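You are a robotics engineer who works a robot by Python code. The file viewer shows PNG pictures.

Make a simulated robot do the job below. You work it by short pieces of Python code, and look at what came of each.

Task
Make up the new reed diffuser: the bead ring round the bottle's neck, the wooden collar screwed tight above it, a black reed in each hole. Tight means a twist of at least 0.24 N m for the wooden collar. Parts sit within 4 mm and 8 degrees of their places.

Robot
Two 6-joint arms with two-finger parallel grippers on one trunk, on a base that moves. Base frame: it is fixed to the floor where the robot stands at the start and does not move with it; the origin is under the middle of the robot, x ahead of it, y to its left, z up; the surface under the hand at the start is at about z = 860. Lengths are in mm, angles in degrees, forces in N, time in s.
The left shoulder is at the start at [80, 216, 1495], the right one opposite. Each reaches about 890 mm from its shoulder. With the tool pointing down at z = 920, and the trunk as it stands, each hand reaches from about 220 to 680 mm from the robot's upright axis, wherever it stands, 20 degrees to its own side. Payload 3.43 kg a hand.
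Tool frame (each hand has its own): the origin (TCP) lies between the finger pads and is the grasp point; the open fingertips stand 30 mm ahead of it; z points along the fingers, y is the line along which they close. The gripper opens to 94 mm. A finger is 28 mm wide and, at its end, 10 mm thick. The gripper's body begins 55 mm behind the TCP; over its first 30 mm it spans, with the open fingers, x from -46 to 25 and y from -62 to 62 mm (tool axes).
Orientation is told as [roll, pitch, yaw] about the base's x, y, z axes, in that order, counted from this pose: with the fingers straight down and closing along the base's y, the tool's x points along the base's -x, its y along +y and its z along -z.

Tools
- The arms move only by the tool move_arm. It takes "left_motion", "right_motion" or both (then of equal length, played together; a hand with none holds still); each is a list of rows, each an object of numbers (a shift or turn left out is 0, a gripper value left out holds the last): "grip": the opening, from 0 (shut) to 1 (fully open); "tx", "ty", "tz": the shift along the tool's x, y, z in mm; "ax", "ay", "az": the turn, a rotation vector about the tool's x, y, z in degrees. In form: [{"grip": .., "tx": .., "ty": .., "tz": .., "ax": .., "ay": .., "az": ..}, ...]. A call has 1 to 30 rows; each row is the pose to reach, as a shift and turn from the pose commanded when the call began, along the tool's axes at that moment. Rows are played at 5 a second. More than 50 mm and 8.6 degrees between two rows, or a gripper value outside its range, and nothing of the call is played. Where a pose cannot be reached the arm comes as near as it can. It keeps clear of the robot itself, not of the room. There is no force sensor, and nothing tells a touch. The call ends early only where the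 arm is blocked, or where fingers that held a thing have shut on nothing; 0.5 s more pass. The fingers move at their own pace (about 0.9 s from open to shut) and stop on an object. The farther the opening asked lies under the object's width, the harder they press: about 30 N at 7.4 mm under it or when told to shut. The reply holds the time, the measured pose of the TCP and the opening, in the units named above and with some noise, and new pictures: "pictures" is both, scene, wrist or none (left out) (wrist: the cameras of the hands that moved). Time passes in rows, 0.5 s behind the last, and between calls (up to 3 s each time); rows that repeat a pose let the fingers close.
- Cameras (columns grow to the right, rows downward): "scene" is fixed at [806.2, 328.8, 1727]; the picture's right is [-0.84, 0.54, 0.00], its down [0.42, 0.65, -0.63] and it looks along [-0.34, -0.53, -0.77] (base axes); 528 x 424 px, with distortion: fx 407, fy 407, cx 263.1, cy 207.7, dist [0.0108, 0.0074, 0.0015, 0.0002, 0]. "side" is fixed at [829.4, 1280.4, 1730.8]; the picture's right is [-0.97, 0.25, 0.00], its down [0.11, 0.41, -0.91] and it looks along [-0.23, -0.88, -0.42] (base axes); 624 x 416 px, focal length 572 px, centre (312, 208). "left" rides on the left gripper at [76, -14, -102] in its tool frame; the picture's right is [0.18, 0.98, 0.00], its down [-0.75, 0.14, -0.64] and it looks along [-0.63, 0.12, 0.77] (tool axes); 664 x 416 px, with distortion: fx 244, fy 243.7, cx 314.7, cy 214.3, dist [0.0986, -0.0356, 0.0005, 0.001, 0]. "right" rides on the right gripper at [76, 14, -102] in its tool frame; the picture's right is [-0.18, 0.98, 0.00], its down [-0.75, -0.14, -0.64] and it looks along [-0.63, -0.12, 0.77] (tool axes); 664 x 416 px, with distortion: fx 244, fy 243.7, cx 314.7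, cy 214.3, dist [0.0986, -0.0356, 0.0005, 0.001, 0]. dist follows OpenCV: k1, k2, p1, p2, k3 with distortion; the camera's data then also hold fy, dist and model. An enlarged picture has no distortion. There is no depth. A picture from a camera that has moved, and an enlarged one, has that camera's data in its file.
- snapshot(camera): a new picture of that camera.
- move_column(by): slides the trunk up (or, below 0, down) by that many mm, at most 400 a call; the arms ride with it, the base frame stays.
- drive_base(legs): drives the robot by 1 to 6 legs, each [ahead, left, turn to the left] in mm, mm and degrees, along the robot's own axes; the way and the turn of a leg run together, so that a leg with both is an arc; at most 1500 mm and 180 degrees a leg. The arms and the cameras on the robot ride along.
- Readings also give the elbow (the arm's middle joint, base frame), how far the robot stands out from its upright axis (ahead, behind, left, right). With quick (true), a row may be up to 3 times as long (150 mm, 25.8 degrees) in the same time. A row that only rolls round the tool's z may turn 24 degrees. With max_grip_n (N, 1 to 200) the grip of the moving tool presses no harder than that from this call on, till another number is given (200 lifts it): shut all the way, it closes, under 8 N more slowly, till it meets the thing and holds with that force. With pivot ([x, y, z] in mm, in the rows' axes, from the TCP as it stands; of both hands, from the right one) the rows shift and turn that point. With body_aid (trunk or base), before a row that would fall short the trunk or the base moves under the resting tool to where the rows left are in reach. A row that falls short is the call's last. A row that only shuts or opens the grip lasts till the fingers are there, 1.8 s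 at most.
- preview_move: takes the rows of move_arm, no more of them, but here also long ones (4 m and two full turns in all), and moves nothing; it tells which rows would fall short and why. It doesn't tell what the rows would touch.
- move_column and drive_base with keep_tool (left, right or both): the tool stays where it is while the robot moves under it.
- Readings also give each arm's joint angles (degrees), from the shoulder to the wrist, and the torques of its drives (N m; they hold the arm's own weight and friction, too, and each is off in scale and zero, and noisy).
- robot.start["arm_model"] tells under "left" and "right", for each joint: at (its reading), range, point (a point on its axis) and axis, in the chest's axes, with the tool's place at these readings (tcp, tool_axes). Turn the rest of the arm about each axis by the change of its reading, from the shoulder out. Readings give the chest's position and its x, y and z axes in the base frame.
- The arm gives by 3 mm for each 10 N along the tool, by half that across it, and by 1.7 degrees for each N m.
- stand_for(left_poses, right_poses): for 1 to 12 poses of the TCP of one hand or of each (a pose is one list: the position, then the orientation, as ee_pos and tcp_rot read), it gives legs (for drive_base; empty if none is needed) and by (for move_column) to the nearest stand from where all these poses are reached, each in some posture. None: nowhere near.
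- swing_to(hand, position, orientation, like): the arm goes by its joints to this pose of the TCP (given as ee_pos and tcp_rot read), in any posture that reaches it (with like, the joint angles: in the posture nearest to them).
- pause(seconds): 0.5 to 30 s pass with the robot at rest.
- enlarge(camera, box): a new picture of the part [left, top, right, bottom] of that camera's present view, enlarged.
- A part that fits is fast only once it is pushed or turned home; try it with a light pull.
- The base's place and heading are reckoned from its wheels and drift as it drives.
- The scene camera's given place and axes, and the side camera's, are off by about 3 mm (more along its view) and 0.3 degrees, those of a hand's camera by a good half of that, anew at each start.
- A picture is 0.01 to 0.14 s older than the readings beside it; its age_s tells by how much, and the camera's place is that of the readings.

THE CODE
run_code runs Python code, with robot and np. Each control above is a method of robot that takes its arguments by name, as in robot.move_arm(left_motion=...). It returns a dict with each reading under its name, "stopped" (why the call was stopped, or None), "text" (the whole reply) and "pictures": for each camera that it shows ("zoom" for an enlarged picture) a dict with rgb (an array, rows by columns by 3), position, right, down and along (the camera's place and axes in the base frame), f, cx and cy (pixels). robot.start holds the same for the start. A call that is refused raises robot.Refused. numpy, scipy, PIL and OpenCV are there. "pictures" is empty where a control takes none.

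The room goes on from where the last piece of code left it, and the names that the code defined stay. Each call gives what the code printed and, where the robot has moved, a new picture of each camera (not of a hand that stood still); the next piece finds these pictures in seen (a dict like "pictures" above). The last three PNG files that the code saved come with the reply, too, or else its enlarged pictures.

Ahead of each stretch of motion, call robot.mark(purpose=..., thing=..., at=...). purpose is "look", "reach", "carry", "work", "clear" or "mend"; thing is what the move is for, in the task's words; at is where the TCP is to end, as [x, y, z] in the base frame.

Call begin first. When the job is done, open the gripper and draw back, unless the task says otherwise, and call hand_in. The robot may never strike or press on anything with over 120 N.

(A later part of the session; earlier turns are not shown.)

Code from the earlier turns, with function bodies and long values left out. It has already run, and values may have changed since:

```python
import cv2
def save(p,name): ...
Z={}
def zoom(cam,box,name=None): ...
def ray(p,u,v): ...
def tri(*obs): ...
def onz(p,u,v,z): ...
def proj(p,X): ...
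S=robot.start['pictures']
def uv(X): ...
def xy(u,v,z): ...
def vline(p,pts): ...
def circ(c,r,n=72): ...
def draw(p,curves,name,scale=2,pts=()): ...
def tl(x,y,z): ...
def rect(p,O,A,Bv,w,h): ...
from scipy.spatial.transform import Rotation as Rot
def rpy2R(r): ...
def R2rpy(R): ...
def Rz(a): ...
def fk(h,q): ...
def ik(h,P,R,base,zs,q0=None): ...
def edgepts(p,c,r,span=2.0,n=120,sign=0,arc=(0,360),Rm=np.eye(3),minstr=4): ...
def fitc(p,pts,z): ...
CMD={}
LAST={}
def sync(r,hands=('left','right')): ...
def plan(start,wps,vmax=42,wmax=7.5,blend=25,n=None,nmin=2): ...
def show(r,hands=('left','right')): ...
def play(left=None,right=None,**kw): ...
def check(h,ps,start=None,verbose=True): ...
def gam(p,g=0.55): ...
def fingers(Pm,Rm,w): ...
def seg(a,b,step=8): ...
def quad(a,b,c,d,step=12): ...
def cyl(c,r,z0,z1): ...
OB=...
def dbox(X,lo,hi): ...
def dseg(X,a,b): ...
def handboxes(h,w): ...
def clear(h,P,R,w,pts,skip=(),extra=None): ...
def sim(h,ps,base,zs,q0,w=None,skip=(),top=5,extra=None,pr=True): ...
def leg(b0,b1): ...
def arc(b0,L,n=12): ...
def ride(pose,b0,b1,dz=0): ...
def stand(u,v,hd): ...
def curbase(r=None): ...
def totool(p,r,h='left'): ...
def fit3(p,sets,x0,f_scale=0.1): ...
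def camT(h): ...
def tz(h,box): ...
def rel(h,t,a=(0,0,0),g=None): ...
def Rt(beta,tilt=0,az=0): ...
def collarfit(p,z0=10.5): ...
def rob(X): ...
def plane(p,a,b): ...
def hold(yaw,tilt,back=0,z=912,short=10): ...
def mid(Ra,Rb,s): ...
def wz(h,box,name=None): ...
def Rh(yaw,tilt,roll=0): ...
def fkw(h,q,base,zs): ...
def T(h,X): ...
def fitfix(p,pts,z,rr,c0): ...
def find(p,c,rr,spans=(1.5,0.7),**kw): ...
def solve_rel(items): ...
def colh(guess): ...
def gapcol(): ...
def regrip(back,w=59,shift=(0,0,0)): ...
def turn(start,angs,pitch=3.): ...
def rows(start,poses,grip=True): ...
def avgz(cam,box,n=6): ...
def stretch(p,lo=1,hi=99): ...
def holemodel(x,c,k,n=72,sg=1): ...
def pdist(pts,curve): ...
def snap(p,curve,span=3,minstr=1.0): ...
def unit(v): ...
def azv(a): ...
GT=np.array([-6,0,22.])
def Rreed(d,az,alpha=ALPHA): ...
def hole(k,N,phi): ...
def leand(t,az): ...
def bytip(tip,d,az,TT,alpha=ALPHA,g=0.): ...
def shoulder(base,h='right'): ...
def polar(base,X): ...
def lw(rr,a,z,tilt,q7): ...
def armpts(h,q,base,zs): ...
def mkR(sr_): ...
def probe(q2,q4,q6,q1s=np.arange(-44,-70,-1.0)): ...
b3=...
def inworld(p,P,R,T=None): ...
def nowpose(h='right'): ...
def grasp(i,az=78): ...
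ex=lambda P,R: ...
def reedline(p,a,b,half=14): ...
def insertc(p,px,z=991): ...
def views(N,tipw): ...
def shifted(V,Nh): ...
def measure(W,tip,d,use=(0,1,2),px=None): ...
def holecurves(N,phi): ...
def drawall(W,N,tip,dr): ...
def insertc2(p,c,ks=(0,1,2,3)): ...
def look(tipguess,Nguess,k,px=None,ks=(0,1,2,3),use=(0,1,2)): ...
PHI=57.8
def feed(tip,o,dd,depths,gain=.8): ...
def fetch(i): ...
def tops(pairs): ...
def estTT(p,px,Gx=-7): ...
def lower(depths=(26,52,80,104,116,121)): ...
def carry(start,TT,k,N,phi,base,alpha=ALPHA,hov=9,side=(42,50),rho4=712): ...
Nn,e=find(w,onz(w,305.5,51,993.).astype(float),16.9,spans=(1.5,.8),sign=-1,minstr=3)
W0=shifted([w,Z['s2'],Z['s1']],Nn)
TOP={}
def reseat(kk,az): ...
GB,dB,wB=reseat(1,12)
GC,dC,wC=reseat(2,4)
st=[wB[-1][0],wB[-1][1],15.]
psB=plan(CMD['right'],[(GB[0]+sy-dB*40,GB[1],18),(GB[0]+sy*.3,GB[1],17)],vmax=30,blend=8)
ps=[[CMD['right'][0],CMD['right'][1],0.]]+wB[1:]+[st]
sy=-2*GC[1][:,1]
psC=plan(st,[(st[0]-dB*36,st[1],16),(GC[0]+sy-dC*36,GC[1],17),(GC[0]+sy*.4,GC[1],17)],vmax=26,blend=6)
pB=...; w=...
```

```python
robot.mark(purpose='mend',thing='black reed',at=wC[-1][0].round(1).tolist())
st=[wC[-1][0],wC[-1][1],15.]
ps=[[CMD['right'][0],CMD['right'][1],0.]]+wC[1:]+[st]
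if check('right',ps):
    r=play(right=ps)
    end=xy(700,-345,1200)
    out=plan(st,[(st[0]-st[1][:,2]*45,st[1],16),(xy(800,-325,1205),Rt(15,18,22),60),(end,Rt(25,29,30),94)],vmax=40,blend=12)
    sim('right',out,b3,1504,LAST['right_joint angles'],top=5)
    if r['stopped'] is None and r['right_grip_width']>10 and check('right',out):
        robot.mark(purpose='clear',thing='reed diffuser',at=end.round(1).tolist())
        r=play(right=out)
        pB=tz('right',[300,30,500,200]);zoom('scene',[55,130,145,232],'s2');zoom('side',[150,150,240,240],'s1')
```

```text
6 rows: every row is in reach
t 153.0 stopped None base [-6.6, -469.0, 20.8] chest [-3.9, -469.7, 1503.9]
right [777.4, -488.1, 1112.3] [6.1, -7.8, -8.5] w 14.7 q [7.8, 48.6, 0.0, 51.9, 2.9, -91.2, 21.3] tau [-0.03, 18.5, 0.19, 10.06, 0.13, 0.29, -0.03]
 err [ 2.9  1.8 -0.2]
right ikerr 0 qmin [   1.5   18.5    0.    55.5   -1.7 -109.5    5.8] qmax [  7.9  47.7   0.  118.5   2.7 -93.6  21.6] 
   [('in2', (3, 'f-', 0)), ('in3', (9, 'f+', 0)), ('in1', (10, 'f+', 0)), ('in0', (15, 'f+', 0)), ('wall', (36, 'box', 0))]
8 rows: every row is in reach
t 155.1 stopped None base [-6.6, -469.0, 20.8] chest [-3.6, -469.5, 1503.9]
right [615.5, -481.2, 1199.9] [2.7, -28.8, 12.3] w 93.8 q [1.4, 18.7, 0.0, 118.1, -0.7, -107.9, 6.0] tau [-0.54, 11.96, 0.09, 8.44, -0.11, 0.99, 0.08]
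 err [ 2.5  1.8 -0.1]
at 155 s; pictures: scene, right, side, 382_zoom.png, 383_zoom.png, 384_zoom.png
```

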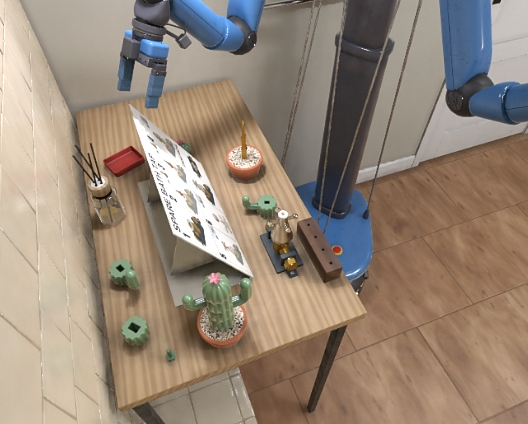

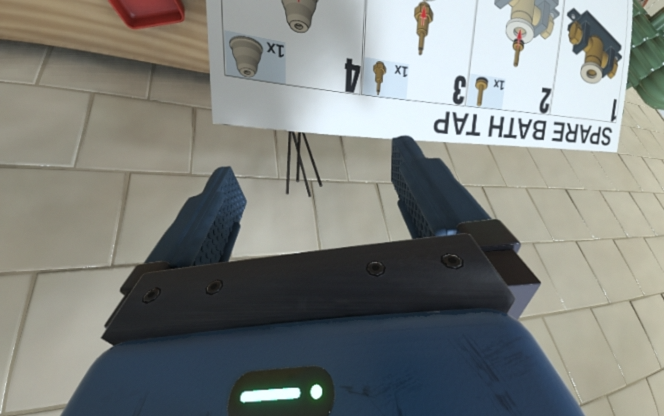

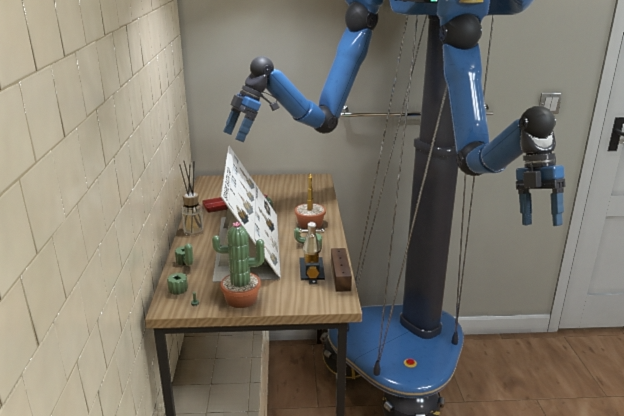

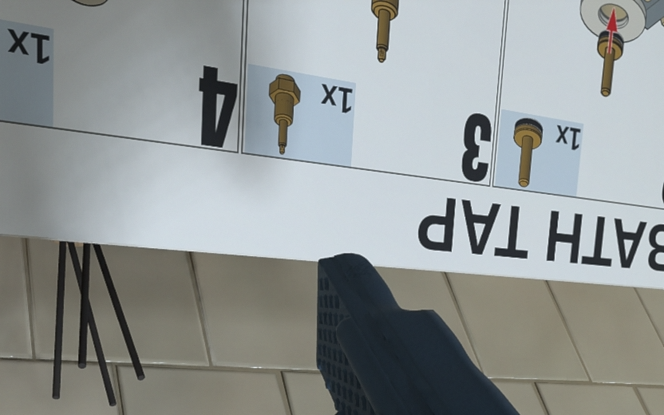

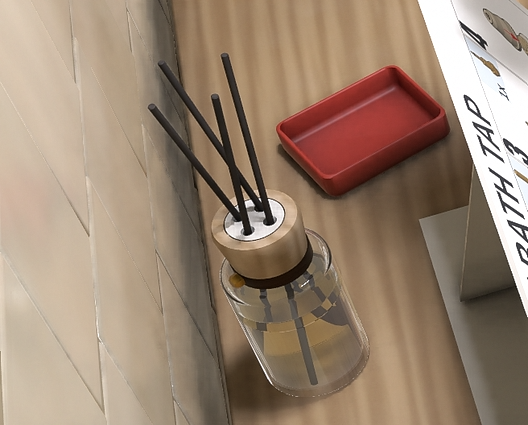

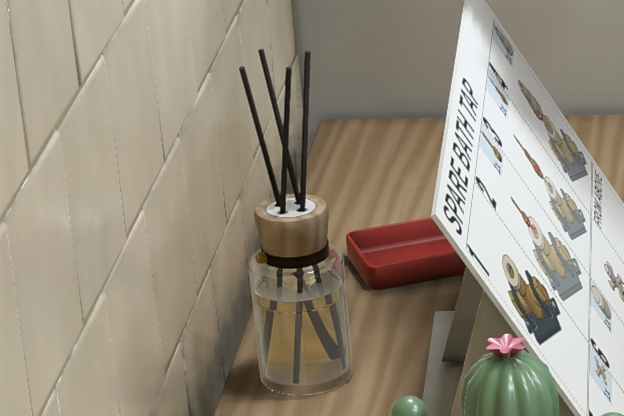

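```python
w=inworld(pB,CMD['right'][0],nowpose()[1])
hp={2:(56,396),3:(112.5,403.5),1:(82,365),0:(141,377)}
offs=[]
for kk in(0,3):
    o_,d_=ray(w,*hp[kk]);v=TOP[kk]-o_;offs.append(v-d_*(v@d_))
w['position']=w['position']+np.mean(offs,0);print(np.round(offs,1))
W0=shifted([w,Z['s2'],Z['s1']],Nn)
for kk,a_,b_ in[(2,(162,65),(262,50.5)),(3,(152,107),(242,67.5)),(1,(225,56.5),(307.5,53)),(0,(215.5,97),(288,67))]:
    X,e=tri((W0[0],*hp[kk]),(W0[1],*a_),(W0[2],*b_));o_,d_=hole(kk,Nn,PHI);v=X-o_
    print('hole',kk,'top',uv(X-Nn),e,'out',np.linalg.norm(v).round(1),'off axis',np.degrees(np.arccos(-unit(v)@d_)).round(1),'lean',np.degrees(np.arccos(unit(v)[2])).round(1),'dev',np.linalg.norm(v-(v@d_)*d_).round(1))
now=robot.snapshot(camera='scene')['pictures']['scene']['rgb']
save(cv2.resize(np.hstack([S['scene']['rgb'][90:400,60:380],now[90:400,60:380]]),None,fx=2,fy=2,interpolation=cv2.INTER_CUBIC),'o1.png')
save(np.hstack([Z['b_si3']['rgb'],zoom('side',[160,186,226,240])['rgb']]),'o2.png')
```

```text
[[0.1 0.4 0.3]
 [0.  0.2 0.1]]
hole 2 top [ 13.2 -19.2 109.7] [0.3, 0.5, 0.5] out 111.8 off axis 1.0 lean 11.0 dev 2.0
hole 3 top [ 21.1  13.7 109.6] [0.1, 0.2, 0.1] out 112.0 off axis 1.9 lean 11.8 dev 3.7
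hole 1 top [-19.4 -12.7 110.1] [0.2, 0.2, 0.2] out 112.1 off axis 0.8 lean 10.8 dev 1.6
hole 0 top [-11.3  19.7 111.4] [0.1, 0.5, 0.6] out 113.2 off axis 0.6 lean 10.2 dev 1.3
at 155 s; pictures: o1.png, o2.png
```

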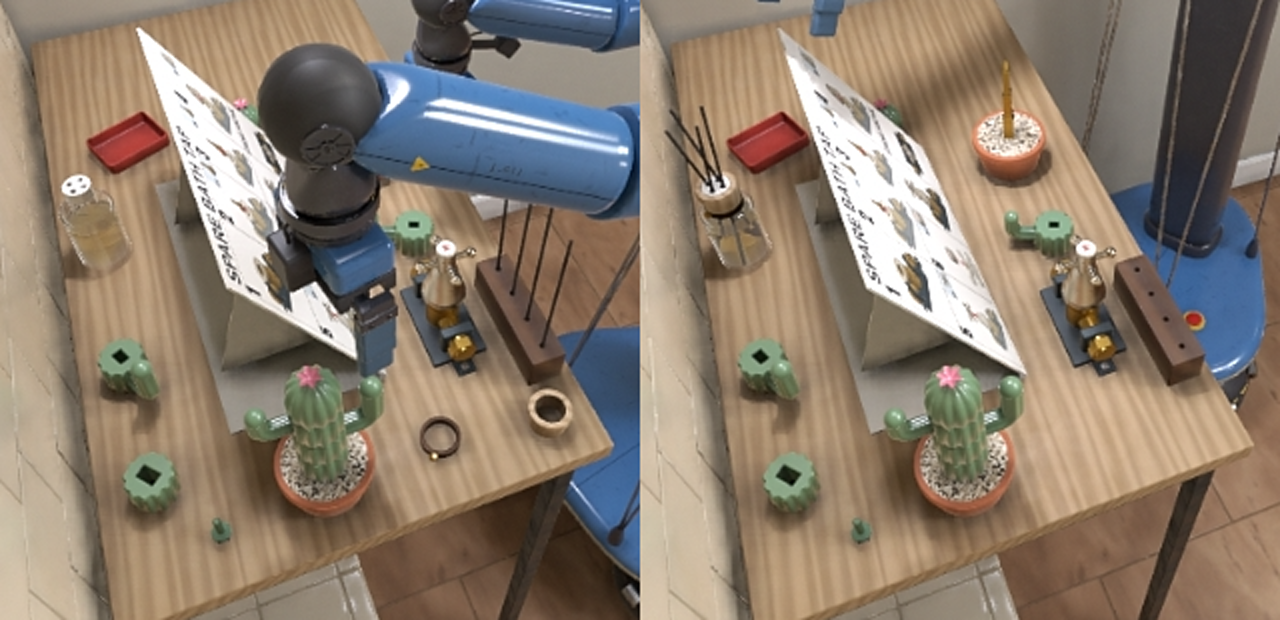

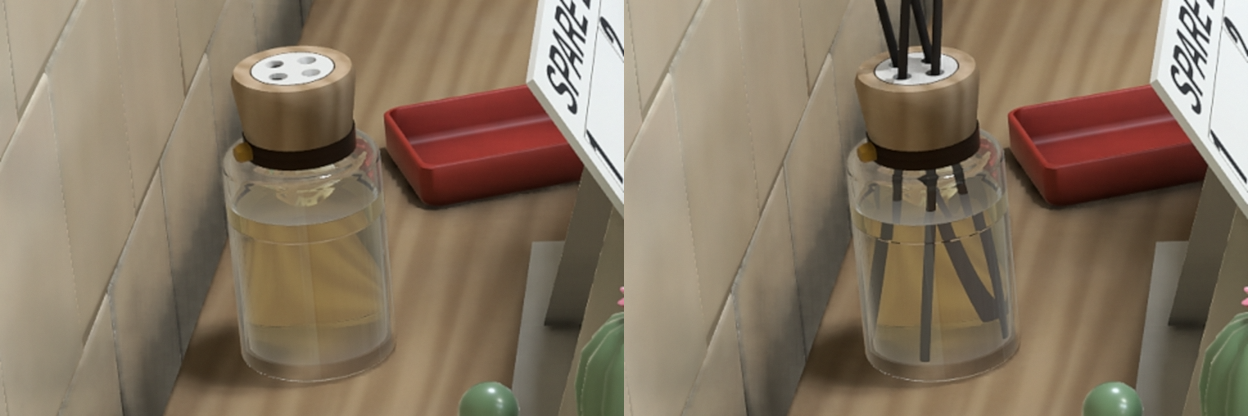

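Request:
hand_in()

```text
Handed in.
```

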